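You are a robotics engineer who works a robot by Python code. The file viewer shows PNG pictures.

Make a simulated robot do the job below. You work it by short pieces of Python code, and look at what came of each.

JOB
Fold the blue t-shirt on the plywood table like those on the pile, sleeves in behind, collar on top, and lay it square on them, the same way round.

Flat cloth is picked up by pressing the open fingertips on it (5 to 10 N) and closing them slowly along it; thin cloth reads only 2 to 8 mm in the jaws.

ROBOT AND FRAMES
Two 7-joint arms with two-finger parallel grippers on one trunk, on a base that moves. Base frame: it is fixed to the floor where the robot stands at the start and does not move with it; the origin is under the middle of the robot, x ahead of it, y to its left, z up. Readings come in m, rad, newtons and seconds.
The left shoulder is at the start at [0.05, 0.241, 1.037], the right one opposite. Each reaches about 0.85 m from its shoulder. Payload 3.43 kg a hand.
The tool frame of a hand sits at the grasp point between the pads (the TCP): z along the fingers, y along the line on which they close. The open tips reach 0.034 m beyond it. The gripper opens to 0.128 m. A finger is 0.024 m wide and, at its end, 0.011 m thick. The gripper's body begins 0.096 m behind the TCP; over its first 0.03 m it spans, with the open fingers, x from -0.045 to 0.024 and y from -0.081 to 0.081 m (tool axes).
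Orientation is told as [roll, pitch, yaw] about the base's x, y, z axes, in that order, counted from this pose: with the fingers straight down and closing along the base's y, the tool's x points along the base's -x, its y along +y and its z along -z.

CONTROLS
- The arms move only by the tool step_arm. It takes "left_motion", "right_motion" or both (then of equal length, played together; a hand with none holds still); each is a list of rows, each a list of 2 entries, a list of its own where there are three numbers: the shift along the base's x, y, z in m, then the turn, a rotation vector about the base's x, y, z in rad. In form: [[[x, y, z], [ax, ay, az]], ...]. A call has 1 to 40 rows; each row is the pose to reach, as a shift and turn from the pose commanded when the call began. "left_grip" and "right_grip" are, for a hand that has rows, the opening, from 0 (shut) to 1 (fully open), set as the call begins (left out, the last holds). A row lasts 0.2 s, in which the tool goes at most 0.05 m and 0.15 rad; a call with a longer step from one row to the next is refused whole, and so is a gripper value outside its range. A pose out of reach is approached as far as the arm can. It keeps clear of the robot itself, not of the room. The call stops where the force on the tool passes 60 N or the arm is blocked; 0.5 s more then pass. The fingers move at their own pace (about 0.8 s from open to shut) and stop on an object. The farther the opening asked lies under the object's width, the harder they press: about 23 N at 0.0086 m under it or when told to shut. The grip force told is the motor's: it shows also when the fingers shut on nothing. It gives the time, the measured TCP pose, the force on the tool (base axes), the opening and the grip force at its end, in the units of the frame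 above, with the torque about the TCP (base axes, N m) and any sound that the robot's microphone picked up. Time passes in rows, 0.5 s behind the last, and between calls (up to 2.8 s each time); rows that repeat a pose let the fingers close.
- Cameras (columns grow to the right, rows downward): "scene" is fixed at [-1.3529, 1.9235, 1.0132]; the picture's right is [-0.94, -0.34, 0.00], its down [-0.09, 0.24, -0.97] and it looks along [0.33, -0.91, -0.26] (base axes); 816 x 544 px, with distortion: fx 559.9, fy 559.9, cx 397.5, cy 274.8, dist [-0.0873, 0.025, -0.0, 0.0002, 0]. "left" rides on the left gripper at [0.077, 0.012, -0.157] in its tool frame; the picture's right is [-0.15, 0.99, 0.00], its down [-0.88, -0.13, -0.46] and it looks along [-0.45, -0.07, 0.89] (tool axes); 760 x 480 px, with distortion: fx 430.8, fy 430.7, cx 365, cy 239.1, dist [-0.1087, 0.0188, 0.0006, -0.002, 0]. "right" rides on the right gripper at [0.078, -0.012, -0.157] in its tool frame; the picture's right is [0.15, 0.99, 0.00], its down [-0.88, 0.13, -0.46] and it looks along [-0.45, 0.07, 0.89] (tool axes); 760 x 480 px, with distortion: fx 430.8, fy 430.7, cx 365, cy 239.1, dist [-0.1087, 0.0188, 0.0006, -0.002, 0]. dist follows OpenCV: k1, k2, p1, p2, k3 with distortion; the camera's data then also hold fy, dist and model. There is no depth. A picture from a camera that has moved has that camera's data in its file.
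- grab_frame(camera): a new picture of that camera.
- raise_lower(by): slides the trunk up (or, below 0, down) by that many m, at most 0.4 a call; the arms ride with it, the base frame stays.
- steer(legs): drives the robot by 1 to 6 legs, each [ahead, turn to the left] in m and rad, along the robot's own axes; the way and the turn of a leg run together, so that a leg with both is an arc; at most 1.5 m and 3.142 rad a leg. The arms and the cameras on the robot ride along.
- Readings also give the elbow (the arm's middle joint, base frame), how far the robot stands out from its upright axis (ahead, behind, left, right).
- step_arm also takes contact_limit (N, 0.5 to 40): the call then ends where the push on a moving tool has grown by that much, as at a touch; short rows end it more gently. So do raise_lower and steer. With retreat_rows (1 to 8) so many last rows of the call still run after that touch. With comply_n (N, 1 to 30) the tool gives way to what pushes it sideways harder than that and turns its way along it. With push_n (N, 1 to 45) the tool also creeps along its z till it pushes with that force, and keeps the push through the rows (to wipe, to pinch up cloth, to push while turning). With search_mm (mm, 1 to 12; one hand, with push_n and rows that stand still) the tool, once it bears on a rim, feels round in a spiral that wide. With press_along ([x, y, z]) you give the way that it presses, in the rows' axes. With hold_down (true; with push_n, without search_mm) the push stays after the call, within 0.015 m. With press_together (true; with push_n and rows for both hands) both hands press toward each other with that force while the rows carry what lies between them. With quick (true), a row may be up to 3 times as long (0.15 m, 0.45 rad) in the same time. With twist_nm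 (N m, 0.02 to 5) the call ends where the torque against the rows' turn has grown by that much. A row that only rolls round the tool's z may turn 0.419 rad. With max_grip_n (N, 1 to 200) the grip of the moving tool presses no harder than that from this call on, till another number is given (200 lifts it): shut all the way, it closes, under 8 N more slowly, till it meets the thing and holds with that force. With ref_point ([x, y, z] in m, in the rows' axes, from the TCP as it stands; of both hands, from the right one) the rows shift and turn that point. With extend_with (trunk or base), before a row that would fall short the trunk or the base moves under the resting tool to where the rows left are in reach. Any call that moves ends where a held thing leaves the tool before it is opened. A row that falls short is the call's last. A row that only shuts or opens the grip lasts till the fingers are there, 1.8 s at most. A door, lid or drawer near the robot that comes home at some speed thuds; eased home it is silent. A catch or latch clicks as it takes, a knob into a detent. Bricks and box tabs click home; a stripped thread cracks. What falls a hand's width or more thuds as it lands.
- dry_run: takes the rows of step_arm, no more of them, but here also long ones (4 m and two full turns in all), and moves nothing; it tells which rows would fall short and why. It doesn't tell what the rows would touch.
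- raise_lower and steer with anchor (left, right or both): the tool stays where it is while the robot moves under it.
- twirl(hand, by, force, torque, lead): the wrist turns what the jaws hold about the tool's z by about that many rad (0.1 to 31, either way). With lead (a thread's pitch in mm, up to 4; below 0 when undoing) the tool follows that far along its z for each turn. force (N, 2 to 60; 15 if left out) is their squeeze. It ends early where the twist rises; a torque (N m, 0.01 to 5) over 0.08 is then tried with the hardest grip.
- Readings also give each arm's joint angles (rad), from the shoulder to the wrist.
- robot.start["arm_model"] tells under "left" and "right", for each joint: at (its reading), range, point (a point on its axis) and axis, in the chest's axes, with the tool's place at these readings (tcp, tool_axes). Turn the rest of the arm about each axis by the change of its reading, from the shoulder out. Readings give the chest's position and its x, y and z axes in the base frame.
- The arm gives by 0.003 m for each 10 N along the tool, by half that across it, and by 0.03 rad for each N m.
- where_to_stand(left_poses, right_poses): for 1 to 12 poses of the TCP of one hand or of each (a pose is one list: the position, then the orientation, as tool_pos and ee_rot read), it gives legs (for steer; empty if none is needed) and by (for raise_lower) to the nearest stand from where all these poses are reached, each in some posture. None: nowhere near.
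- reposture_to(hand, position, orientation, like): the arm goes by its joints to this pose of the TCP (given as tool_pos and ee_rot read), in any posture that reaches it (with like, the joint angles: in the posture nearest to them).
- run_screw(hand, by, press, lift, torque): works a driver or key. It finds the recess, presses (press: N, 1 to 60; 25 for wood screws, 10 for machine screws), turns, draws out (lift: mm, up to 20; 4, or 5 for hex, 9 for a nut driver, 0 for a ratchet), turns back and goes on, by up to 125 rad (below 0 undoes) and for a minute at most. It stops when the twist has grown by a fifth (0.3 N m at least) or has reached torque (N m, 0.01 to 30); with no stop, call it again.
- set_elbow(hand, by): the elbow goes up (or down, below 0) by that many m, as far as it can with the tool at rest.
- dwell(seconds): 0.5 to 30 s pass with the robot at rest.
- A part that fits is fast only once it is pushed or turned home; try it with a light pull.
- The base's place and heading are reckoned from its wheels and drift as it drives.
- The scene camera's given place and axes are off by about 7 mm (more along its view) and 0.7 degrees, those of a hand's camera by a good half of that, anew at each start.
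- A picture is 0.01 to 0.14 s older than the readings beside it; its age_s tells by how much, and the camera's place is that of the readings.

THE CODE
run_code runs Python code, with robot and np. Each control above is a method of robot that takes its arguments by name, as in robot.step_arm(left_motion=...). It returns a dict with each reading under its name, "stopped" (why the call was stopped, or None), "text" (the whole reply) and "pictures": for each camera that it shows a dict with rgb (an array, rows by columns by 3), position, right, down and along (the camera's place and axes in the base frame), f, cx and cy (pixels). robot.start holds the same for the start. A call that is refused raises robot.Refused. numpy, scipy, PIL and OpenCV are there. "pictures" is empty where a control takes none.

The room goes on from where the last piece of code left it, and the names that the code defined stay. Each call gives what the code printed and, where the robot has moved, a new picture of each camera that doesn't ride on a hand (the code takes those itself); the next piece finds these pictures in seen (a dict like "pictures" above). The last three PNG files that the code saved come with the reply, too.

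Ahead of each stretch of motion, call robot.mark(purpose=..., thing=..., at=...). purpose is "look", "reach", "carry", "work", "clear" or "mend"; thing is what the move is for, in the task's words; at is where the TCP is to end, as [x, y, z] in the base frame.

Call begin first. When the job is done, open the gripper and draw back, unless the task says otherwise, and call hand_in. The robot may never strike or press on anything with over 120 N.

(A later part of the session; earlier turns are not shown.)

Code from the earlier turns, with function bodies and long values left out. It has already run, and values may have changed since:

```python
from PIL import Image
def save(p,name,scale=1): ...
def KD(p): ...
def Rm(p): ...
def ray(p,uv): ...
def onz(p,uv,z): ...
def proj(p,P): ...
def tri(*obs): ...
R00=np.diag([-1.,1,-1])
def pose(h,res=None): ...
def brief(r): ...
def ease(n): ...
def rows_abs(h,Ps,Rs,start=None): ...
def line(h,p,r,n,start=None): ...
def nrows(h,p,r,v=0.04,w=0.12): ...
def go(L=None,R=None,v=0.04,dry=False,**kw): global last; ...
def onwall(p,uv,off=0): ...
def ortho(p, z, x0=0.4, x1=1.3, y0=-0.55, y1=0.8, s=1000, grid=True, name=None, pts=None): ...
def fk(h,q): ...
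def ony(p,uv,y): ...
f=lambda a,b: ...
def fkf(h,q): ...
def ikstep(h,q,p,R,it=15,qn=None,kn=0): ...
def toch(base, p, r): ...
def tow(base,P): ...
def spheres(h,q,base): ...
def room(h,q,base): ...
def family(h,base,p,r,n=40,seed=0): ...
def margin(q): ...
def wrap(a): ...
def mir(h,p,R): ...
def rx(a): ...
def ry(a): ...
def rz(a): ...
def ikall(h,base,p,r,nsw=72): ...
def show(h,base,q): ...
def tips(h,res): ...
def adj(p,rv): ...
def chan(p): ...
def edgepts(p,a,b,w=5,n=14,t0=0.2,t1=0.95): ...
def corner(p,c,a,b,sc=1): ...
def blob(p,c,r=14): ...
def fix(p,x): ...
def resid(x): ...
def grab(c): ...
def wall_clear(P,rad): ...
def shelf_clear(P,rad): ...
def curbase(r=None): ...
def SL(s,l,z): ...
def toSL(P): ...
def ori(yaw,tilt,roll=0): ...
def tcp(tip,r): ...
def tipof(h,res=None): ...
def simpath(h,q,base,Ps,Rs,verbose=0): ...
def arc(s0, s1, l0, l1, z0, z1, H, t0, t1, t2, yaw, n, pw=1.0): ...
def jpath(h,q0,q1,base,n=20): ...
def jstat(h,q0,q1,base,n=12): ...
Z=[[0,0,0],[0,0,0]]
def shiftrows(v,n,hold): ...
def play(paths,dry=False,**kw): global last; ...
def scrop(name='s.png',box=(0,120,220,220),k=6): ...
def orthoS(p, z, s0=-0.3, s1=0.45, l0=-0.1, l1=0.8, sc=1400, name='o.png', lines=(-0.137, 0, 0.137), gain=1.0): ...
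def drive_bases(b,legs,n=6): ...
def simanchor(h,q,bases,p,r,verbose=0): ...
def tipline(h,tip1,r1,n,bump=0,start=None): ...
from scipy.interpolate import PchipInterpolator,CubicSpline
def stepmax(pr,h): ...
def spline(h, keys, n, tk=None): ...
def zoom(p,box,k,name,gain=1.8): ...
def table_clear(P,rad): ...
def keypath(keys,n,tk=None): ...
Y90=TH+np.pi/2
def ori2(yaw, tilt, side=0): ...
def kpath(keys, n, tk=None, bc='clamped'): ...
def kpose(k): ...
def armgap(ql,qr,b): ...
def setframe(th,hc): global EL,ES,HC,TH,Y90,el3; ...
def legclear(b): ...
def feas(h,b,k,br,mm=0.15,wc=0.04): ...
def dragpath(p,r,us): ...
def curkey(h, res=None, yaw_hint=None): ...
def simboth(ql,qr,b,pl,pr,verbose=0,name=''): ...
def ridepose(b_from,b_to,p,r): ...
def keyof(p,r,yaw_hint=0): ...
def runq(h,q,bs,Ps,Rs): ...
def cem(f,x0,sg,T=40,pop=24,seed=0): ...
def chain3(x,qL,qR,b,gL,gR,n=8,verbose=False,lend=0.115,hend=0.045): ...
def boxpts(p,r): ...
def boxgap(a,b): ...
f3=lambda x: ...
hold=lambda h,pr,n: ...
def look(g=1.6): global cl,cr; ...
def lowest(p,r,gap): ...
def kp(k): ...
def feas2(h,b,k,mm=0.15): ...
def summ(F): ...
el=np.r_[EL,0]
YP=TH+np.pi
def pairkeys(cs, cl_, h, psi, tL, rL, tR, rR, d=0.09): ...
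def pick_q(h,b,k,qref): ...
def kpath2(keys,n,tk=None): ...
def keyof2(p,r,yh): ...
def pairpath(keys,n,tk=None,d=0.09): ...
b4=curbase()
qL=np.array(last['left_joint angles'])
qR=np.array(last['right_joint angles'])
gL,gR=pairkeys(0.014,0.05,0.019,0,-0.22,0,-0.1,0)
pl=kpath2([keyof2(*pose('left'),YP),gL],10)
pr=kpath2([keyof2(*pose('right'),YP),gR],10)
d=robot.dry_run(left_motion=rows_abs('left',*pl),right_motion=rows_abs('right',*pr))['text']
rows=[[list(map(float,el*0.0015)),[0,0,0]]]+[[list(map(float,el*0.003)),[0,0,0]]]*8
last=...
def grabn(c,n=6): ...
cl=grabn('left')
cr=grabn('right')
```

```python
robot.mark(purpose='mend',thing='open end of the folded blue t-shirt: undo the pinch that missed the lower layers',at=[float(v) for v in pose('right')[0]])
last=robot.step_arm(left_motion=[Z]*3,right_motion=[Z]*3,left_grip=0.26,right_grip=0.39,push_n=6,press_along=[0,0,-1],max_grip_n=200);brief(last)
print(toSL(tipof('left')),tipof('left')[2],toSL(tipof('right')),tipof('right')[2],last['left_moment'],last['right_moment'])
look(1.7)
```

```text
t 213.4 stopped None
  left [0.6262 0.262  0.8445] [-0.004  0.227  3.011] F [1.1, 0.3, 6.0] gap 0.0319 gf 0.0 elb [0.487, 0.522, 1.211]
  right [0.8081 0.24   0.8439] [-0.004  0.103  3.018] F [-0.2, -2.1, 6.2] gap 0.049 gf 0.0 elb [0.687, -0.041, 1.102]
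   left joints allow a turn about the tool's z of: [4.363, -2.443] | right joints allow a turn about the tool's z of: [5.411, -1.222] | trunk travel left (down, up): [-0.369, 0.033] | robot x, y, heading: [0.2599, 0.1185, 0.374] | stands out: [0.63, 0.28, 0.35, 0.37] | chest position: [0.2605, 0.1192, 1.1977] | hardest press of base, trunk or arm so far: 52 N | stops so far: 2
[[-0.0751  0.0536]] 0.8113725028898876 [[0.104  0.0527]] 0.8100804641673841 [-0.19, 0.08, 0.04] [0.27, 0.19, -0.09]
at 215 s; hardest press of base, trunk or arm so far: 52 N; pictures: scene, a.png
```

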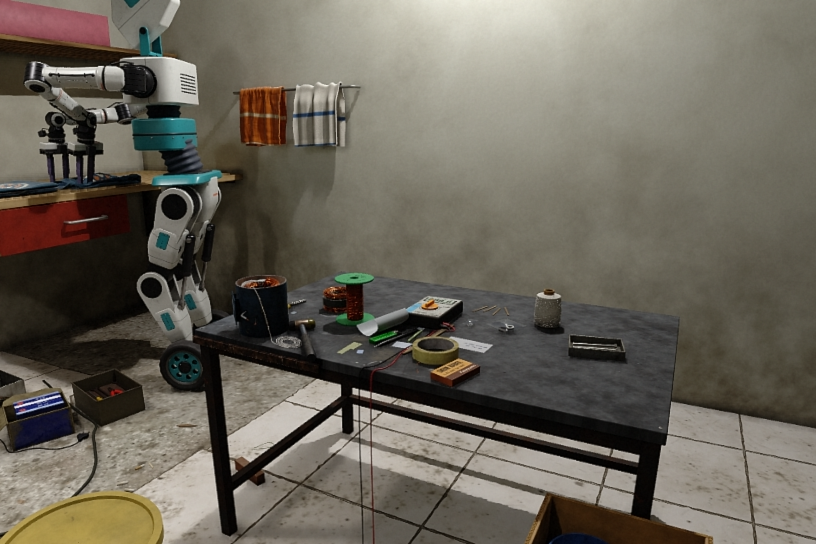

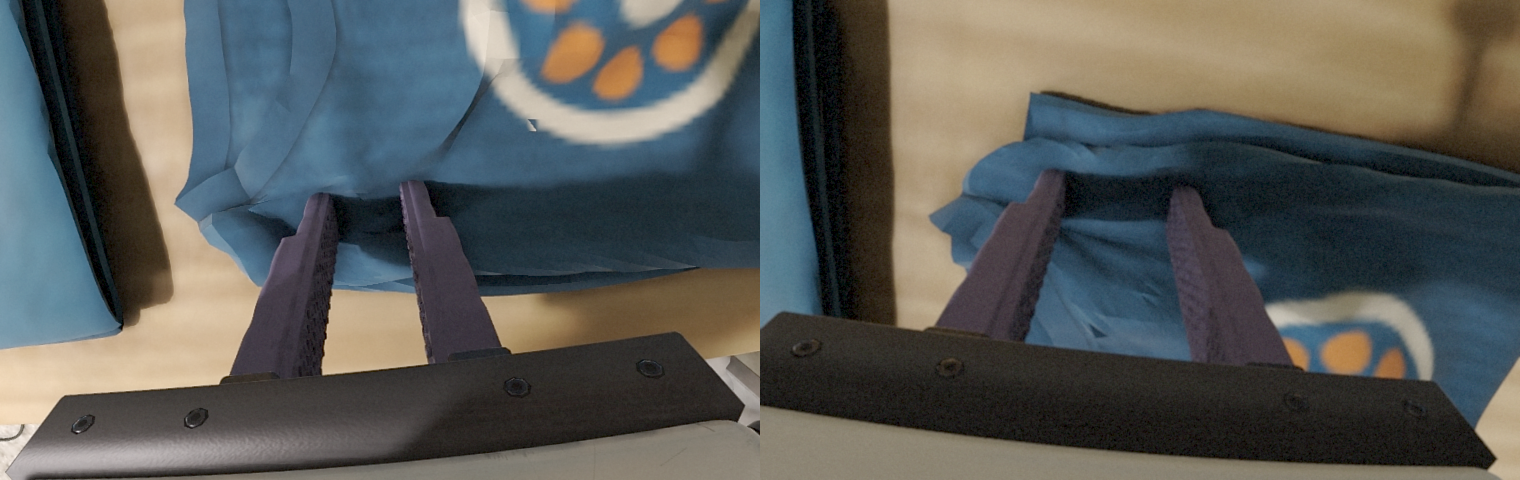

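```python
def pk(cs,cl_,h,psi,tL,rL,tR,rR,d=0.085,flip=True):
    # jaws close across the shirt; t>0: fingers lean toward the collar end; r>0: hand's body leans outward
    ds,dl=np.cos(psi),-np.sin(psi)
    L=(cs-d*ds,cl_-d*dl,h,-tL,Y90+np.pi+psi,rL) if flip else (cs-d*ds,cl_-d*dl,h,tL,Y90+psi,-rL)
    return L,(cs+d*ds,cl_+d*dl,h,tR,Y90+psi,rR)
def ppath(keys,n,tk=None,**kw):
    K=np.array(keys,float);tt=np.linspace(0,1,len(K)) if tk is None else np.array(tk);c=CubicSpline(tt,K,bc_type='clamped')
    o=[[kp(k) for k in pk(*c(u),**kw)] for u in np.arange(1,n+1)/n]
    return tuple(([x[i][0] for x in o],[x[i][1] for x in o]) for i in(0,1))
b4=curbase();qL=np.array(last['left_joint angles']);qR=np.array(last['right_joint angles'])
cL=keyof2(*pose('left'),YP);cR=keyof2(*pose('right'),YP)
for flip in(True,False):
    print('######## flip',flip)
    G=(0.015,0.04,0.012,0,0.1,0.2,0.35,0.2)
    gL,gR=pk(*G,d=0.105,flip=flip)
    mid=lambda a,c:(lambda m:(m[0],m[1],0.05,*m[3:]))((np.array(a)+c)/2)
    q1,q2=simboth(qL,qR,b4,kpath2([cL,mid(cL,gL),gL],18),kpath2([cR,mid(cR,gR),gR],18),name='regrip',verbose=18)
    U=(0.0,0.06,0.29,-0.1,0.15,0.15,0.6,0.1);M=(-0.06,-0.08,0.325,-0.85,0.2,0.1,0.45,0.35);H=(-0.11,-0.222,0.32,-np.pi/2,0.3,0.05,0.3,0.55);E=(0.14,-0.222,0.06,-np.pi/2,0.7,0.05,0.6,0.35)
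    q1,q2=simboth(q1,q2,b4,*ppath([G,U],12,flip=flip),name='up',verbose=12)
    q1,q2=simboth(q1,q2,b4,*ppath([U,M,H],20,flip=flip),name='turn',verbose=20)
    q1,q2=simboth(q1,q2,b4,*ppath([H,E],16,flip=flip),name='lay',verbose=16)
```

```text
######## flip True
== regrip steps [(np.float64(0.007), 0.13), (np.float64(0.007), 0.135)]
left maxerr 0.0000 minmargin 0.15 wall 0.666 shelf 0.381 table 0.076
     [ 1.65  0.22 -2.05  1.9  -1.9   1.04  1.31] [0.    0.514 0.666 0.406 0.076] [0.49 0.52 1.21]
     [ 1.54  0.25 -1.94  1.93 -1.97  1.26  2.86] [0.    0.147 0.688 0.415 0.077] [0.48 0.53 1.18]
right maxerr 0.0000 minmargin 0.36 wall 0.297 shelf 0.220 table 0.072
     [ 1.24  0.27 -1.42  1.21  1.16 -1.5  -1.7 ] [0.    0.505 0.297 0.263 0.077] [ 0.69 -0.04  1.1 ]
     [ 1.09  0.36 -1.08  1.03  1.38 -1.39 -0.58] [0.    0.618 0.297 0.272 0.072] [ 0.68 -0.08  1.07]
   armgap (np.float64(0.054), (10, 7)) at 0 q6R -1.64 q2 0.22 0.16
== up steps [(np.float64(0.035), 0.015), (np.float64(0.034), 0.038)]
left maxerr 0.0000 minmargin 0.20 wall 0.679 shelf 0.260 table 0.082
     [ 1.55  0.22 -1.92  1.86 -1.93  1.25  2.8 ] [0.    0.205 0.692 0.397 0.082] [0.49 0.52 1.18]
     [ 2.    0.23 -1.5   1.8  -1.33  1.68  2.55] [0.    0.331 0.683 0.26  0.355] [0.46 0.51 1.33]
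right maxerr 0.0000 minmargin 0.43 wall 0.295 shelf 0.078 table 0.077
     [ 1.06  0.4  -1.08  1.17  1.37 -1.39 -0.5 ] [0.    0.62  0.297 0.27  0.077] [ 0.67 -0.09  1.06]
     [ 1.31  0.65 -0.82  1.69  1.54 -1.58 -0.05] [0.    0.427 0.295 0.078 0.272] [ 0.69 -0.16  1.15]
   armgap (np.float64(0.045), (8, 8)) at 9 q6R -1.58 q2 0.22 0.4
== turn steps [(np.float64(0.028), 0.11), (np.float64(0.023), 0.103)]
left maxerr 0.0000 minmargin 0.23 wall 0.686 shelf 0.261 table 0.356
     [ 2.    0.24 -1.5   1.8  -1.33  1.68  2.53] [0.    0.329 0.686 0.261 0.356] [0.46 0.51 1.33]
     [ 1.81  0.99 -1.34  1.44 -1.43  1.72  0.  ] [0.    0.289 0.715 0.283 0.383] [0.3  0.66 1.25]
right maxerr 0.0000 minmargin 0.26 wall 0.295 shelf 0.079 table 0.273
     [ 1.31  0.65 -0.82  1.69  1.54 -1.58 -0.04] [0.    0.425 0.295 0.079 0.273] [ 0.69 -0.16  1.15]
     [ 1.57 -0.14 -1.11  1.58  1.03 -1.7   1.98] [0.    0.261 0.297 0.22  0.335] [0.66 0.08 1.21]
   armgap (np.float64(0.045), (8, 8)) at 0 q6R -1.7 q2 0.24 -0.14
== lay steps [(np.float64(0.033), 0.037), (np.float64(0.033), 0.034)]
left maxerr 0.0000 minmargin 0.30 wall 0.715 shelf 0.256 table 0.105
     [ 1.81  0.99 -1.34  1.44 -1.43  1.71  0.  ] [0.    0.301 0.715 0.281 0.38 ] [0.3  0.66 1.25]
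     [ 1.26  0.47 -1.35  0.74 -1.53  0.77 -0.39] [0.    0.706 0.715 0.318 0.105] [0.43 0.58 1.12]
right maxerr 0.0000 minmargin 0.27 wall 0.297 shelf 0.220 table 0.106
     [ 1.57 -0.14 -1.12  1.58  1.03 -1.69  1.97] [0.    0.266 0.297 0.22  0.333] [0.66 0.08 1.21]
     [ 1.27 -0.06 -1.52  0.98  0.66 -1.12  1.62] [0.    0.337 0.297 0.287 0.106] [0.65 0.06 1.11]
   armgap (np.float64(0.062), (8, 8)) at 15 q6R -1.69 q2 0.47 -0.14
######## flip False
== regrip steps [(np.float64(0.007), 0.133), (np.float64(0.007), 0.135)]
left maxerr 0.0000 minmargin 0.41 wall 0.639 shelf 0.365 table 0.076
     [ 1.65  0.22 -2.05  1.9  -1.9   1.03  1.28] [0.    0.511 0.666 0.405 0.076] [0.49 0.52 1.21]
     [ 1.75  0.13 -2.16  1.93 -1.85  1.03 -0.2 ] [0.    0.406 0.639 0.403 0.077] [0.49 0.5  1.24]
right maxerr 0.0000 minmargin 0.36 wall 0.297 shelf 0.220 table 0.072
     [ 1.24  0.27 -1.42  1.21  1.16 -1.5  -1.7 ] [0.    0.505 0.297 0.263 0.077] [ 0.69 -0.04  1.1 ]
     [ 1.09  0.36 -1.08  1.03  1.38 -1.39 -0.58] [0.    0.618 0.297 0.272 0.072] [ 0.68 -0.08  1.07]
   armgap (np.float64(0.054), (10, 7)) at 0 q6R -1.64 q2 0.13 0.16
== up steps [(np.float64(0.035), 0.015), (np.float64(0.034), 0.038)]
left maxerr 0.0000 minmargin 0.42 wall 0.625 shelf 0.257 table 0.082
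     [ 1.76  0.12 -2.14  1.86 -1.79  1.03 -0.27] [0.    0.424 0.644 0.396 0.082] [0.5  0.49 1.24]
     [ 2.21  0.22 -1.71  1.8  -1.17  1.48 -0.66] [0.    0.529 0.625 0.257 0.355] [0.43 0.5  1.38]
right maxerr 0.0000 minmargin 0.43 wall 0.295 shelf 0.078 table 0.077
     [ 1.06  0.4  -1.08  1.17  1.37 -1.39 -0.5 ] [0.    0.62  0.297 0.27  0.077] [ 0.67 -0.09  1.06]
     [ 1.31  0.65 -0.82  1.69  1.54 -1.58 -0.05] [0.    0.427 0.295 0.078 0.272] [ 0.69 -0.16  1.15]
   armgap (np.float64(0.054), (9, 8)) at 10 q6R -1.58 q2 0.12 0.4
== turn steps [(np.float64(0.028), 0.11), (np.float64(0.023), 0.103)]
left maxerr 0.0926 minmargin 0.00 wall 0.628 shelf 0.258 table 0.347
     [ 2.21  0.23 -1.71  1.8  -1.17  1.48 -0.68] [0.    0.527 0.628 0.258 0.356] [0.43 0.5  1.38]
     [ 1.5   1.11 -1.    1.5  -1.47  1.76 -3.  ] [0.093 0.    0.715 0.377 0.347] [0.26 0.67 1.2 ]
right maxerr 0.0000 minmargin 0.26 wall 0.295 shelf 0.079 table 0.273
     [ 1.31  0.65 -0.82  1.69  1.54 -1.58 -0.04] [0.    0.425 0.295 0.079 0.273] [ 0.69 -0.16  1.15]
     [ 1.57 -0.14 -1.11  1.58  1.03 -1.7   1.98] [0.    0.261 0.297 0.22  0.335] [0.66 0.08 1.21]
   armgap (np.float64(0.054), (9, 8)) at 0 q6R -1.7 q2 0.23 -0.14
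== lay steps [(np.float64(0.033), 0.037), (np.float64(0.033), 0.034)]
left maxerr 0.1693 minmargin 0.00 wall 0.715 shelf 0.340 table 0.138
     [ 1.3   1.03 -0.7   1.5  -1.6   1.87 -3.  ] [0.093 0.    0.715 0.377 0.345] [0.28 0.66 1.17]
     [ 1.57  0.71 -1.97  1.03 -1.55  0.5  -3.  ] [0.159 0.    0.715 0.376 0.138] [0.38 0.63 1.19]
right maxerr 0.0000 minmargin 0.27 wall 0.297 shelf 0.220 table 0.106
     [ 1.57 -0.14 -1.12  1.58  1.03 -1.69  1.97] [0.    0.266 0.297 0.22  0.333] [0.66 0.08 1.21]
     [ 1.27 -0.06 -1.52  0.98  0.66 -1.12  1.62] [0.    0.337 0.297 0.287 0.106] [0.65 0.06 1.11]
   armgap (np.float64(0.089), (9, 8)) at 8 q6R -1.69 q2 0.71 -0.14
at 215 s; hardest press of base, trunk or arm so far: 52 N; pictures: none, as the robot has not moved
```

```python
preL=(-0.095,0.038,0.03,-0.08,Y90+np.pi,0.125);preR=(0.124,0.036,0.03,0.3,Y90,0.135)
def viaup(a,c,h=0.052):
    a=np.array(a);c=np.array(c);m1=a+(c-a)*0.06;m1[2]=0.038;m2=a+(c-a)*0.6;m2[2]=h;return [a,m1,m2,c]
tk=[0,0.2,0.58,1]
pl=kpath2(viaup(cL,preL),21,tk);pr=kpath2(viaup(cR,preR),21,tk)
simboth(qL,qR,b4,pl,pr,name='regrip',verbose=21);sm=(stepmax(pl,'left'),stepmax(pr,'right'));print(sm,min(boxgap((p,r),(p2,r2)) for p,r,p2,r2 in zip(*pl,*pr)))
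print([np.round(np.array(keyof2(p,r,YP))[[2,4]],3) for p,r in list(zip(*pl))[:6]])
d=robot.dry_run(left_motion=rows_abs('left',*pl),right_motion=rows_abs('right',*pr))['text'];print(d)
```

```text
== regrip steps [(np.float64(0.009), 0.124), (np.float64(0.009), 0.128)]
left maxerr 0.0000 minmargin 0.22 wall 0.665 shelf 0.372 table 0.078
     [ 1.65  0.22 -2.05  1.91 -1.9   1.04  1.3 ] [0.    0.514 0.666 0.405 0.078] [0.49 0.52 1.21]
     [ 1.61  0.25 -1.93  1.9  -1.81  1.25  2.78] [0.    0.223 0.698 0.39  0.096] [0.48 0.53 1.2 ]
right maxerr 0.0000 minmargin 0.36 wall 0.297 shelf 0.215 table 0.078
     [ 1.24  0.27 -1.42  1.22  1.15 -1.5  -1.7 ] [0.    0.505 0.297 0.263 0.078] [ 0.69 -0.04  1.1 ]
     [ 1.13  0.35 -1.1   1.09  1.32 -1.42 -0.48] [0.    0.586 0.297 0.249 0.092] [ 0.68 -0.07  1.08]
   armgap (np.float64(0.053), (10, 7)) at 0 q6R -1.64 q2 0.22 0.18
((np.float64(0.009), 0.124), (np.float64(0.009), 0.128)) 0.0729
[array([0.013, 3.014]), array([0.019, 3.027]), array([0.028, 3.052]), array([0.036, 3.095]), array([0.044, 3.158]), array([0.049, 3.239])]
every row is in reach
at 215 s; hardest press of base, trunk or arm so far: 52 N; pictures: scene
```

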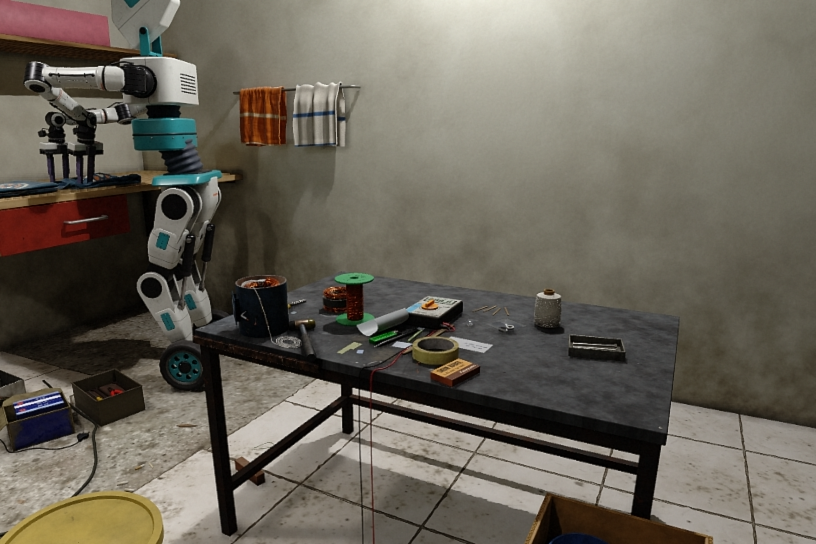

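```python
robot.mark(purpose='mend',thing='open end of the folded blue t-shirt: grip anew across its side edges',at=[float(v) for v in kp(preR)[0]])
last=robot.step_arm(left_motion=rows_abs('left',pl[0][:4],pl[1][:4]),right_motion=rows_abs('right',pr[0][:4],pr[1][:4]))
play({'left':(pl[0][4:],pl[1][4:]),'right':(pr[0][4:],pr[1][4:])},left_grip=0.5625,right_grip=0.5625)
look(1.7)
A=orthoS(cl,0.81,s0=-0.19,s1=0.21,l0=-0.12,l1=0.2,sc=2200,name=None,gain=1.6);B_=orthoS(cr,0.81,s0=-0.19,s1=0.21,l0=-0.12,l1=0.2,sc=2200,name=None,gain=1.9)
Image.fromarray(np.hstack([A,B_])).save('o.png')
```

```text
t 219.4 stopped None
  left [0.6115 0.2774 0.8643] [ 0.122  0.079 -1.698] F [-0.9, 0.6, 0.2] gap 0.0718 gf 0.2 elb [0.484, 0.527, 1.203]
  right [0.8371 0.2436 0.8625] [ 0.133 -0.293  1.445] F [1.2, -2.0, 0.6] gap 0.0718 gf 0.0 elb [0.682, -0.069, 1.079]
   left joints allow a turn about the tool's z of: [5.76, -0.698] | right joints allow a turn about the tool's z of: [3.491, -2.443] | trunk travel left (down, up): [-0.369, 0.033] | robot x, y, heading: [0.2599, 0.1185, 0.374] | stands out: [0.65, 0.28, 0.36, 0.4] | chest position: [0.2614, 0.1194, 1.1976] | hardest press of base, trunk or arm so far: 52 N | stops so far: 2
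   left tip [-0.0951  0.0376] 0.8307 [1.613, 0.25, -1.941, 1.904, -1.803, 1.244, 2.779]
   right tip [0.1243 0.036 ] 0.8302 [1.129, 0.342, -1.101, 1.082, 1.309, -1.426, -0.48]
at 219 s; hardest press of base, trunk or arm so far: 52 N; pictures: scene, a.png, o.png
```

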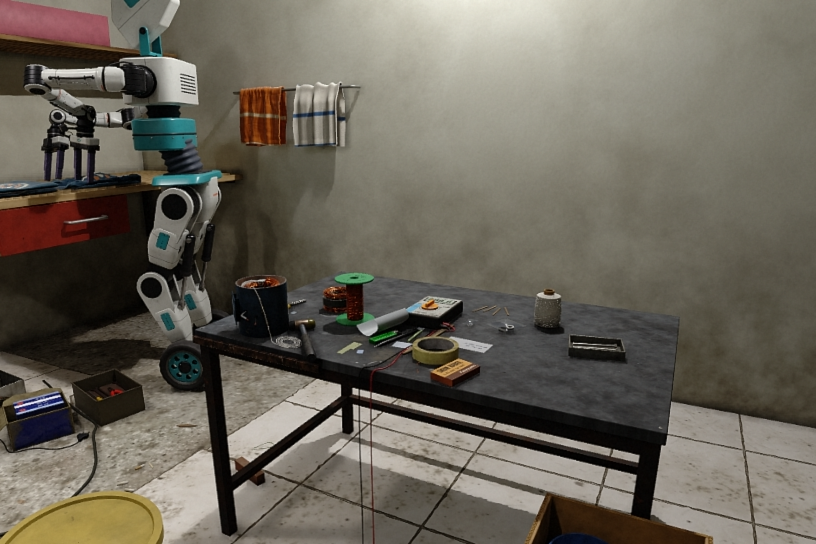

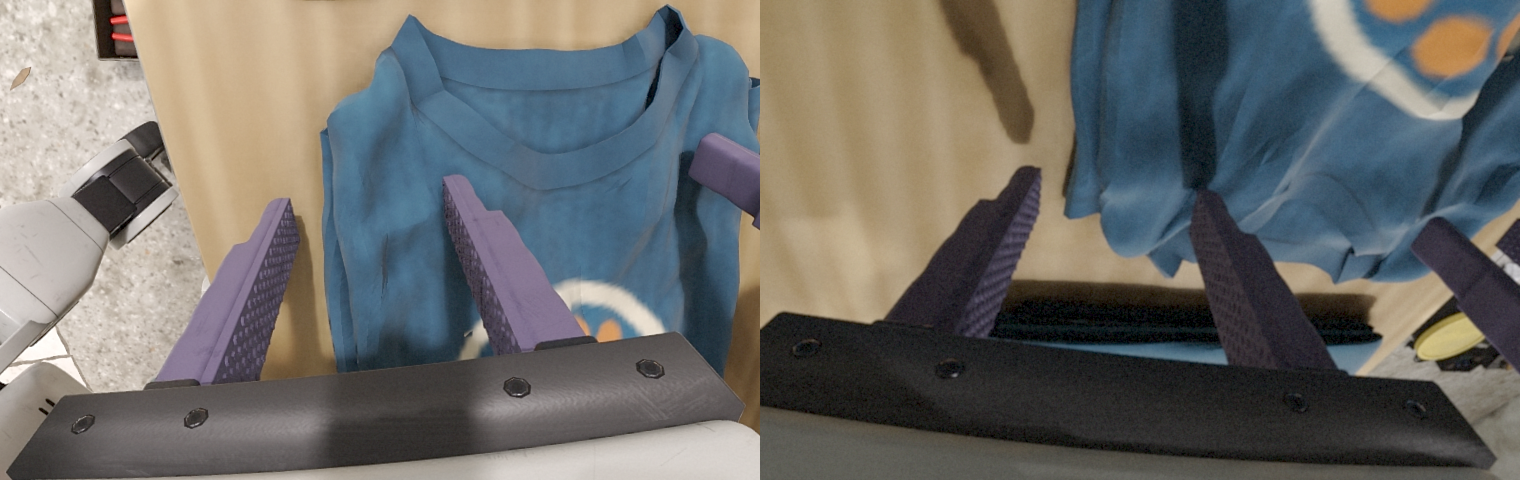

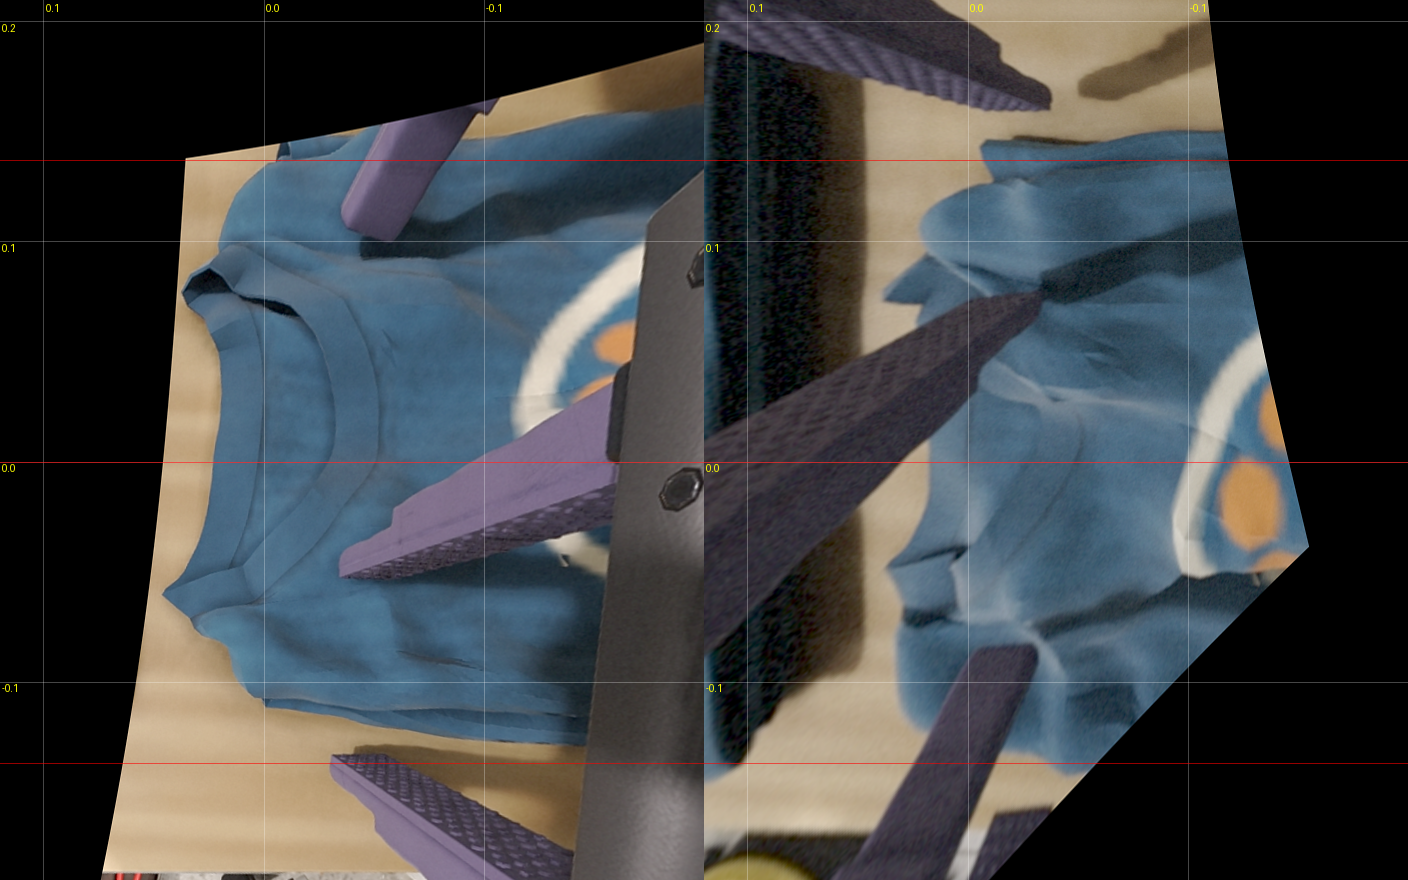

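```python
gL=(-0.095,0.038,0.014,-0.08,Y90+np.pi,0.105);gR=(0.121,0.037,0.017,0.3,Y90,0.11)
play({'left':kpath2([preL,gL],3),'right':kpath2([preR,gR],3)})
m0=(np.array(last['left_moment']),np.array(last['right_moment']));print(m0)
last=robot.step_arm(left_motion=[Z]*9,right_motion=[Z]*9,push_n=7,press_along=[0,0,-1]);brief(last)
def fingers(h):
    p,r=pose(h);w=last[h+'_finger_gap'];R=r.as_matrix()@R00;o=[]
    for sg in(-1,1):
        P=np.array([p+R@[x,sg*y,0.034] for x in(-0.012,0.012) for y in(w/2,w/2+0.011)]);o.append((round(float(toSL(p+R@[0,sg*w/2,0.034])[0][0]),4),round(float(P[:,2].min()),4)))
    return o
print(fingers('left'),fingers('right'),np.array(last['left_moment'])-m0[0],np.array(last['right_moment'])-m0[1])
look(1.7)
```

```text
t 220.5 stopped None
  left [0.6125 0.2766 0.8481] [ 0.11   0.082 -1.695] F [-0.3, 0.4, 0.1] gap 0.0718 gf 0.0 elb [0.487, 0.523, 1.193]
  right [0.8323 0.2424 0.8505] [ 0.112 -0.302  1.447] F [2.2, 0.1, 1.1] gap 0.0718 gf 0.2 elb [0.678, -0.077, 1.07]
   left joints allow a turn about the tool's z of: [5.76, -0.698] | right joints allow a turn about the tool's z of: [4.014, -2.443] | trunk travel left (down, up): [-0.369, 0.033] | robot x, y, heading: [0.2599, 0.1185, 0.374] | stands out: [0.64, 0.28, 0.35, 0.41] | chest position: [0.2613, 0.1195, 1.1976] | hardest press of base, trunk or arm so far: 52 N | stops so far: 2
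   left tip [-0.0944  0.0382] 0.8144 [1.58, 0.23, -1.958, 1.868, -1.822, 1.234, 2.777]
   right tip [0.1204 0.0374] 0.8182 [1.096, 0.363, -1.108, 1.133, 1.283, -1.389, -0.456]
(array([-0.13, -0.09,  0.02]), array([0.07, 0.58, 0.07]))
t 222.4 stopped None
  left [0.6124 0.2764 0.8399] [ 0.112  0.082 -1.695] F [-0.9, 1.3, 6.4] gap 0.0718 gf 0.5 elb [0.487, 0.521, 1.187]
  right [0.8327 0.2428 0.8402] [ 0.11  -0.304  1.447] F [0.2, -3.4, 7.0] gap 0.0718 gf 0.2 elb [0.676, -0.075, 1.066]
   left joints allow a turn about the tool's z of: [5.76, -0.698] | right joints allow a turn about the tool's z of: [4.014, -2.443] | trunk travel left (down, up): [-0.369, 0.033] | robot x, y, heading: [0.2599, 0.1185, 0.374] | stands out: [0.64, 0.28, 0.35, 0.41] | chest position: [0.2604, 0.1192, 1.1977] | hardest press of base, trunk or arm so far: 52 N | stops so far: 2
[(-0.1301, 0.8), (-0.0588, 0.8092)] [(0.1565, 0.7995), (0.0851, 0.8081)] [ 0.05 -0.08 -0.03] [ 0.24 -0.21 -0.15]
at 223 s; hardest press of base, trunk or arm so far: 52 N; pictures: scene, a.png
```

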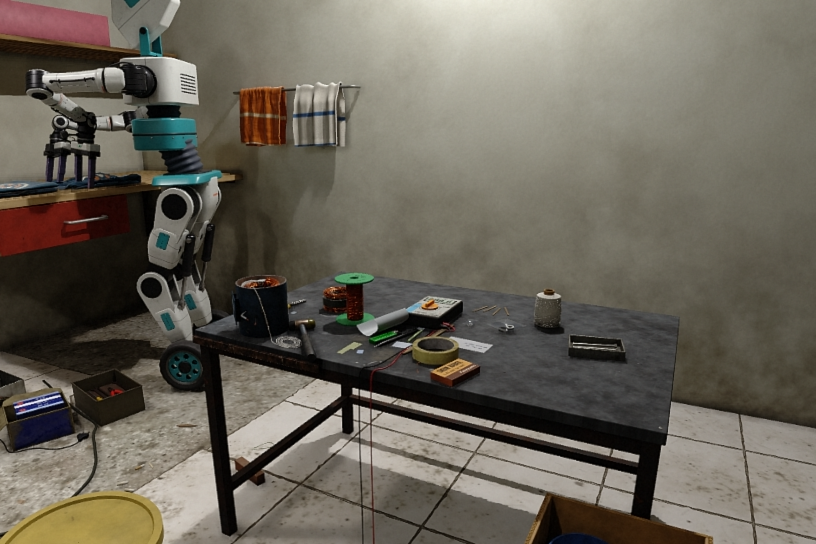

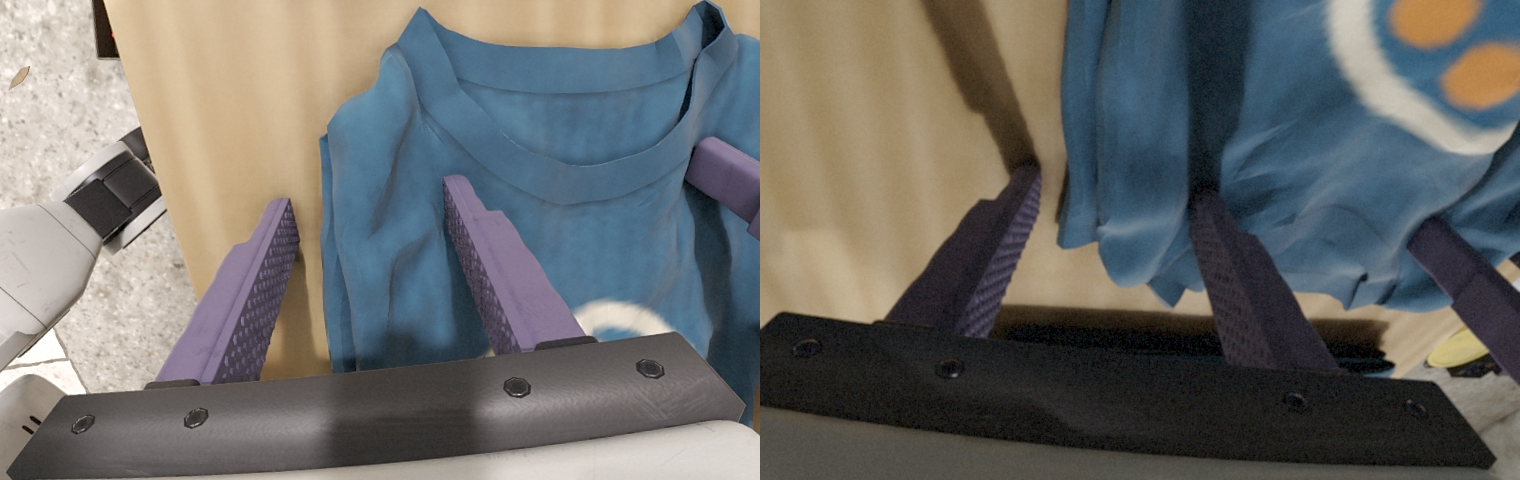

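```python
def edgepinch(h,dz,n=20,v=0.0028,wend=0.018,yh=Y90):
    p0,r0=pose(h);w0=last[h+'_finger_gap'];k=keyof2(p0,r0,yh);R=r0.as_matrix()@R00
    ref=p0+R@[0,w0/2,0.034];Ps=[];Rs=[]
    for i in range(1,n+1):
        w=max(wend,w0-v*i);ro=np.arcsin(dz/((w+0.011)*np.cos(k[3])))
        r=ori(k[4],k[3],ro);Ps.append(ref-(r.as_matrix()@R00)@[0,w/2,0.034]);Rs.append(r)
    return Ps,Rs
pl=edgepinch('left',0.0083,yh=Y90+np.pi);pr=edgepinch('right',0.0072)
qL=np.array(last['left_joint angles']);qR=np.array(last['right_joint angles'])
simboth(qL,qR,b4,pl,pr,name='pinch',verbose=20);print(np.round(keyof2(pl[0][-1],pl[1][-1],Y90+np.pi),3),np.round(keyof2(pr[0][-1],pr[1][-1],Y90),3),boxgap((pl[0][-1],pl[1][-1]),(pr[0][-1],pr[1][-1])))
pl=(pl[0]+pl[0][-1:]*2,pl[1]+pl[1][-1:]*2);pr=(pr[0]+pr[0][-1:]*2,pr[1]+pr[1][-1:]*2)
d=robot.dry_run(left_motion=rows_abs('left',*pl),right_motion=rows_abs('right',*pr))['text'];print(d)
```

```text
== pinch steps [(np.float64(0.001), 0.025), (np.float64(0.001), 0.023)]
left maxerr 0.0000 minmargin 0.10 wall 0.694 shelf 0.399 table 0.069
     [ 1.56  0.22 -1.96  1.84 -1.83  1.23  2.76] [0.    0.24  0.699 0.4   0.072] [0.49 0.52 1.19]
     [ 1.56  0.25 -2.    1.92 -2.07  1.16  2.91] [0.    0.097 0.694 0.423 0.069] [0.48 0.53 1.19]
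right maxerr 0.0000 minmargin 0.56 wall 0.297 shelf 0.273 table 0.068
     [ 1.08  0.37 -1.11  1.15  1.26 -1.36 -0.44] [0.    0.642 0.297 0.273 0.07 ] [ 0.68 -0.08  1.07]
     [ 1.08  0.32 -1.08  1.02  1.39 -1.45 -0.56] [0.    0.556 0.297 0.276 0.068] [ 0.68 -0.06  1.07]
   armgap (np.float64(0.057), (8, 8)) at 10 q6R -1.45 q2 0.22 0.32
[-0.067  0.038  0.007 -0.082  4.588  0.291] [0.094 0.037 0.008 0.304 1.447 0.263] 0.0766
every row is in reach
at 223 s; hardest press of base, trunk or arm so far: 52 N; pictures: scene
```

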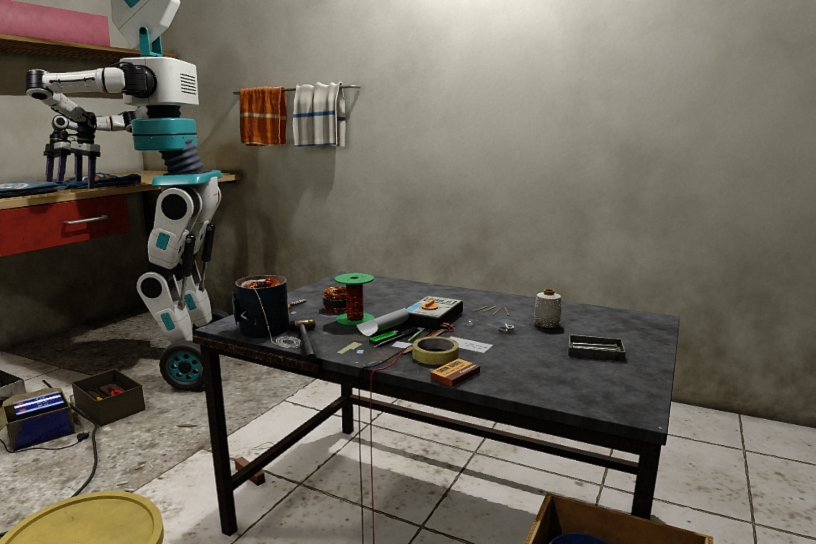

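```python
pl=edgepinch('left',0.0083,n=21,v=0.00265,yh=Y90+np.pi);pr=edgepinch('right',0.0072,n=21,v=0.00265)
pl=(pl[0][1:],pl[1][1:]);pr=(pr[0][1:],pr[1][1:])
play({'left':pl,'right':pr},left_grip=0,right_grip=0,push_n=7,press_along=[0,0,-1],max_grip_n=7.5)
print(fingers('left'),fingers('right'))
look(1.8);scrop('s.png',(20,140,160,210),10)
```

```text
t 227.4 stopped None
  left [0.6331 0.274  0.8393] [ 0.286  0.079 -1.696] F [-1.6, 0.6, 7.7] gap 0.0181 gf 4.8 elb [0.483, 0.529, 1.183]
  right [0.8108 0.2452 0.8399] [ 0.262 -0.307  1.445] F [-0.5, -2.2, 6.7] gap 0.0179 gf 3.9 elb [0.674, -0.064, 1.064]
   left joints allow a turn about the tool's z of: [6.283, -0.873] | right joints allow a turn about the tool's z of: [3.665, -2.443] | trunk travel left (down, up): [-0.369, 0.033] | robot x, y, heading: [0.2599, 0.1185, 0.374] | stands out: [0.64, 0.28, 0.36, 0.4] | chest position: [0.2603, 0.1192, 1.1976] | hardest press of base, trunk or arm so far: 52 N | stops so far: 2
   left tip [-0.0678  0.0384] 0.8068 [1.548, 0.253, -1.993, 1.922, -2.07, 1.168, 2.896]
   right tip [0.0937 0.0375] 0.8086 [1.075, 0.316, -1.068, 1.018, 1.381, -1.45, -0.56]
[(-0.0765, 0.8002), (-0.0591, 0.8084)] [(0.1024, 0.8), (0.0851, 0.8072)]
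at 229 s; hardest press of base, trunk or arm so far: 52 N; pictures: scene, a.png, s.png
```

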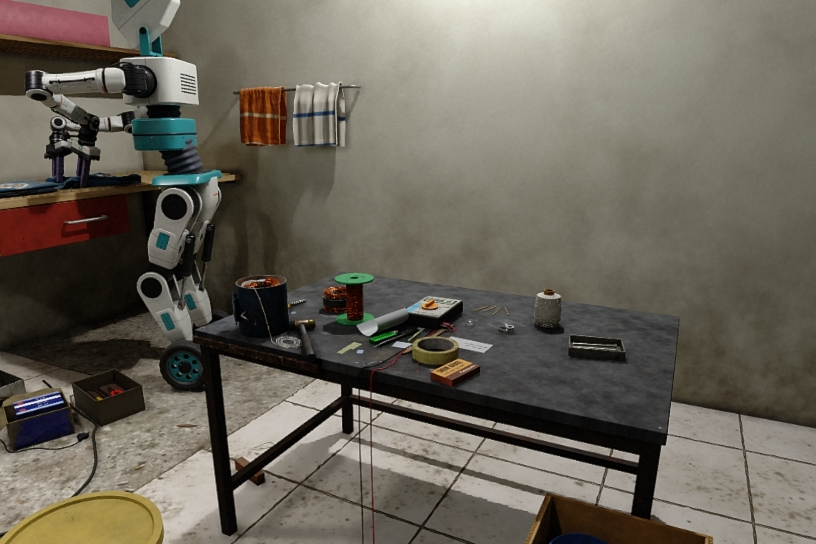

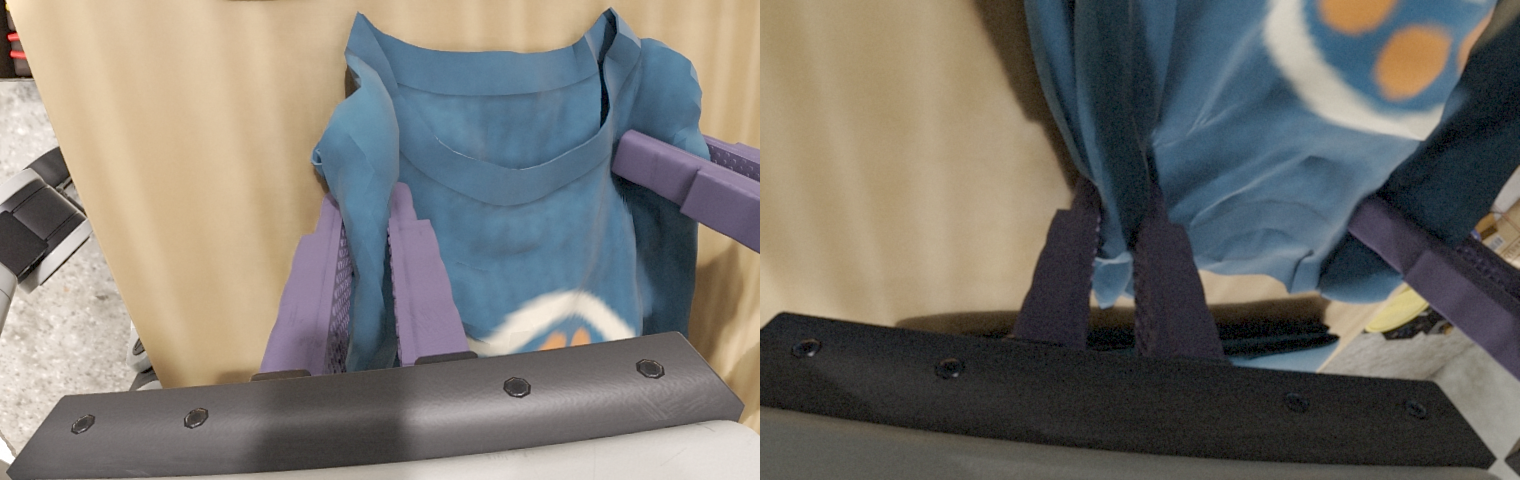

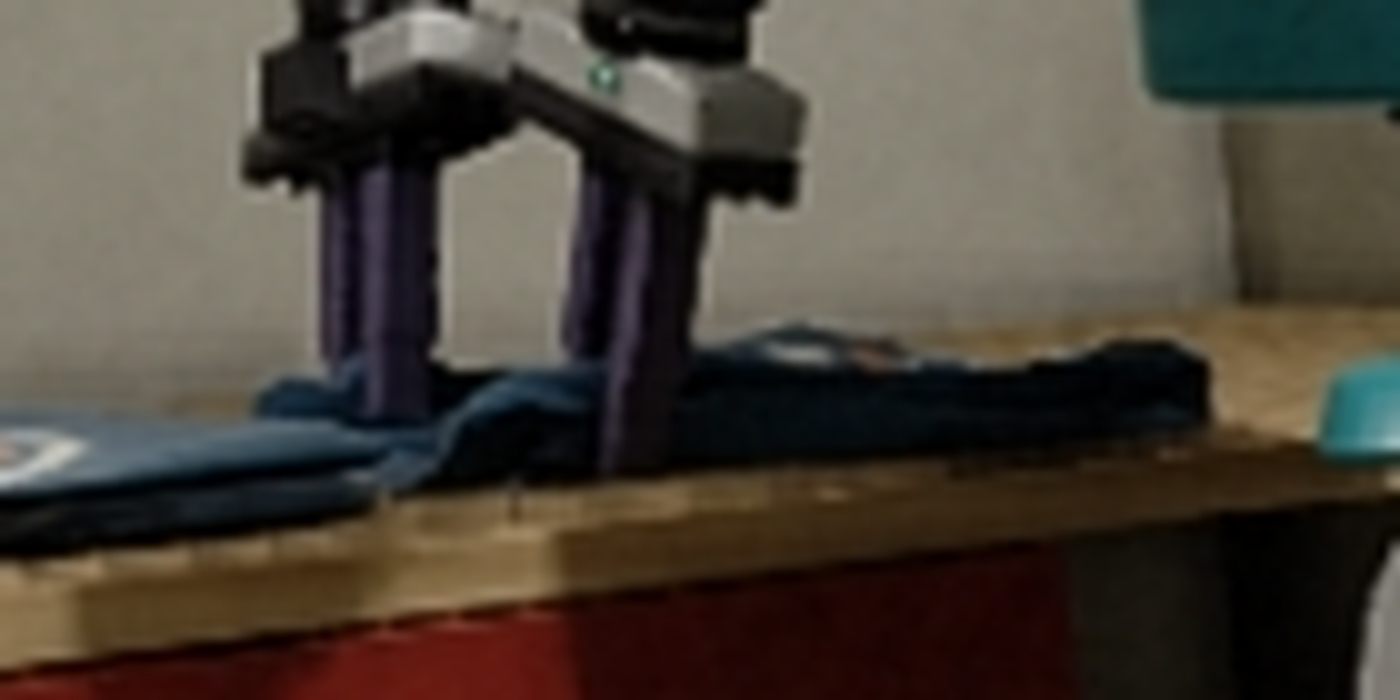

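```python
qL=np.array(last['left_joint angles']);qR=np.array(last['right_joint angles'])
cL=keyof2(*pose('left'),Y90+np.pi);cR=keyof2(*pose('right'),Y90);print(np.round(cL,3),np.round(cR,3))
D=0.081
G=(0.013,0.038,0.0068,0,0.08,0.286,0.306,0.262)
U1=(0.011,0.052,0.10,0,0.12,0.24,0.45,0.22);U=(0.0,0.065,0.29,-0.1,0.2,0.2,0.6,0.15);M=(-0.06,-0.08,0.325,-0.85,0.25,0.15,0.45,0.35);H=(-0.105,-0.217,0.32,-np.pi/2,0.35,0.1,0.35,0.5);E=(0.14,-0.217,0.06,-np.pi/2,0.7,0.1,0.6,0.35)
pl,pr=ppath([G,U1],8,d=D)
q1,q2=simboth(qL,qR,b4,pl,pr,name='up1',verbose=8)
q1,q2=simboth(q1,q2,b4,*ppath([U1,U,M,H],28,[0,0.3,0.65,1],d=D),name='turn',verbose=9)
q1,q2=simboth(q1,q2,b4,*ppath([H,E],16,d=D),name='lay',verbose=16)
pl=hold('left',pl,2);pr=hold('right',pr,2)
d=robot.dry_run(left_motion=rows_abs('left',*pl),right_motion=rows_abs('right',*pr))['text'];print(d)
if 'every row' in d:
    robot.mark(purpose='carry',thing='folded blue t-shirt, onto the pile',at=[float(v) for v in kp(pk(*E,d=D)[1])[0]])
    play({'left':pl,'right':pr},left_grip=0,right_grip=0,max_grip_n=200)
    look(1.8);scrop('s.png',(20,120,160,210),10)
```

```text
[-0.068  0.038  0.006 -0.079  4.587  0.286] [0.094 0.037 0.008 0.307 1.445 0.262]
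== up1 steps [(np.float64(0.017), 0.011), (np.float64(0.017), 0.028)]
left maxerr 0.0000 minmargin 0.11 wall 0.673 shelf 0.356 table 0.074
     [ 1.56  0.25 -1.98  1.92 -2.05  1.18  2.89] [0.    0.111 0.694 0.419 0.074] [0.48 0.53 1.19]
     [ 1.72  0.21 -1.83  1.95 -1.79  1.34  2.84] [0.    0.164 0.673 0.356 0.164] [0.49 0.52 1.24]
right maxerr 0.0000 minmargin 0.53 wall 0.297 shelf 0.199 table 0.070
     [ 1.07  0.33 -1.06  1.04  1.38 -1.45 -0.55] [0.    0.555 0.297 0.275 0.07 ] [ 0.67 -0.07  1.06]
     [ 1.08  0.51 -0.96  1.37  1.45 -1.48 -0.43] [0.    0.527 0.297 0.199 0.156] [ 0.68 -0.12  1.08]
   armgap (np.float64(0.063), (8, 8)) at 6 q6R -1.48 q2 0.21 0.33
== turn steps [(np.float64(0.03), 0.103), (np.float64(0.03), 0.099)]
left maxerr 0.0000 minmargin 0.17 wall 0.651 shelf 0.262 table 0.169
     [ 1.73  0.21 -1.82  1.95 -1.77  1.35  2.84] [0.    0.166 0.671 0.353 0.169] [0.49 0.52 1.24]
     [ 2.07  0.26 -1.48  1.83 -1.33  1.7   2.47] [0.    0.306 0.684 0.262 0.38 ] [0.45 0.51 1.34]
     [ 1.9   0.89 -1.37  1.88 -1.4   1.7   1.16] [0.    0.306 0.715 0.296 0.386] [0.32 0.65 1.27]
     [ 1.8   1.01 -1.33  1.46 -1.38  1.67 -0.01] [0.    0.34  0.715 0.288 0.381] [0.29 0.66 1.24]
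     [ 1.8   1.01 -1.33  1.46 -1.38  1.67 -0.01] [0.    0.34  0.715 0.288 0.381] [0.29 0.66 1.24]
right maxerr 0.0000 minmargin 0.23 wall 0.294 shelf 0.070 table 0.161
     [ 1.09  0.52 -0.95  1.38  1.46 -1.48 -0.42] [0.    0.524 0.297 0.195 0.161] [ 0.68 -0.13  1.08]
     [ 1.34  0.63 -0.78  1.69  1.57 -1.63  0.04] [0.    0.376 0.297 0.073 0.281] [ 0.7  -0.15  1.15]
     [ 1.49  0.29 -0.96  1.76  1.31 -1.67  1.13] [0.    0.34  0.297 0.188 0.312] [ 0.7  -0.04  1.19]
     [ 1.6  -0.18 -1.13  1.54  1.02 -1.74  1.95] [0.    0.226 0.297 0.221 0.341] [0.65 0.09 1.22]
     [ 1.6  -0.18 -1.13  1.54  1.02 -1.74  1.95] [0.    0.226 0.297 0.221 0.341] [0.65 0.09 1.22]
   armgap (np.float64(0.049), (8, 8)) at 8 q6R -1.74 q2 0.17 -0.18
== lay steps [(np.float64(0.033), 0.033), (np.float64(0.033), 0.027)]
left maxerr 0.0000 minmargin 0.35 wall 0.715 shelf 0.260 table 0.105
     [ 1.79  1.01 -1.33  1.46 -1.39  1.66 -0.01] [0.    0.352 0.715 0.287 0.378] [0.29 0.66 1.24]
     [ 1.26  0.45 -1.33  0.71 -1.45  0.8  -0.47] [0.    0.671 0.715 0.319 0.105] [0.43 0.57 1.11]
right maxerr 0.0000 minmargin 0.23 wall 0.297 shelf 0.222 table 0.106
     [ 1.6  -0.17 -1.13  1.54  1.02 -1.74  1.95] [0.    0.231 0.297 0.222 0.34 ] [0.65 0.09 1.21]
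     [ 1.27 -0.06 -1.52  0.98  0.66 -1.12  1.62] [0.    0.341 0.297 0.287 0.106] [0.66 0.06 1.11]
   armgap (np.float64(0.062), (8, 8)) at 14 q6R -1.74 q2 0.45 -0.17
every row is in reach
t 231.1 stopped None
  left [0.6309 0.2601 0.9308] [ 0.246  0.115 -1.696] F [1.3, 1.0, -1.1] gap 0.0101 gf 21.9 elb [0.486, 0.519, 1.237]
  right [0.8061 0.2265 0.9268] [ 0.222 -0.447  1.447] F [-0.2, -1.1, -0.3] gap 0.0086 gf 23.2 elb [0.678, -0.122, 1.076]
   left joints allow a turn about the tool's z of: [5.76, -0.175] | right joints allow a turn about the tool's z of: [3.491, -2.443] | trunk travel left (down, up): [-0.369, 0.033] | robot x, y, heading: [0.2599, 0.1185, 0.374] | stands out: [0.62, 0.28, 0.35, 0.45] | chest position: [0.2613, 0.1194, 1.1995] | hardest press of base, trunk or arm so far: 52 N | stops so far: 2
   left tip [-0.0696  0.0513] 0.898 [1.712, 0.222, -1.838, 1.962, -1.81, 1.333, 2.847]
   right tip [0.0927 0.0522] 0.8969 [1.072, 0.501, -0.949, 1.356, 1.44, -1.484, -0.443]
at 234 s; hardest press of base, trunk or arm so far: 52 N; pictures: scene, a.png, s.png
```

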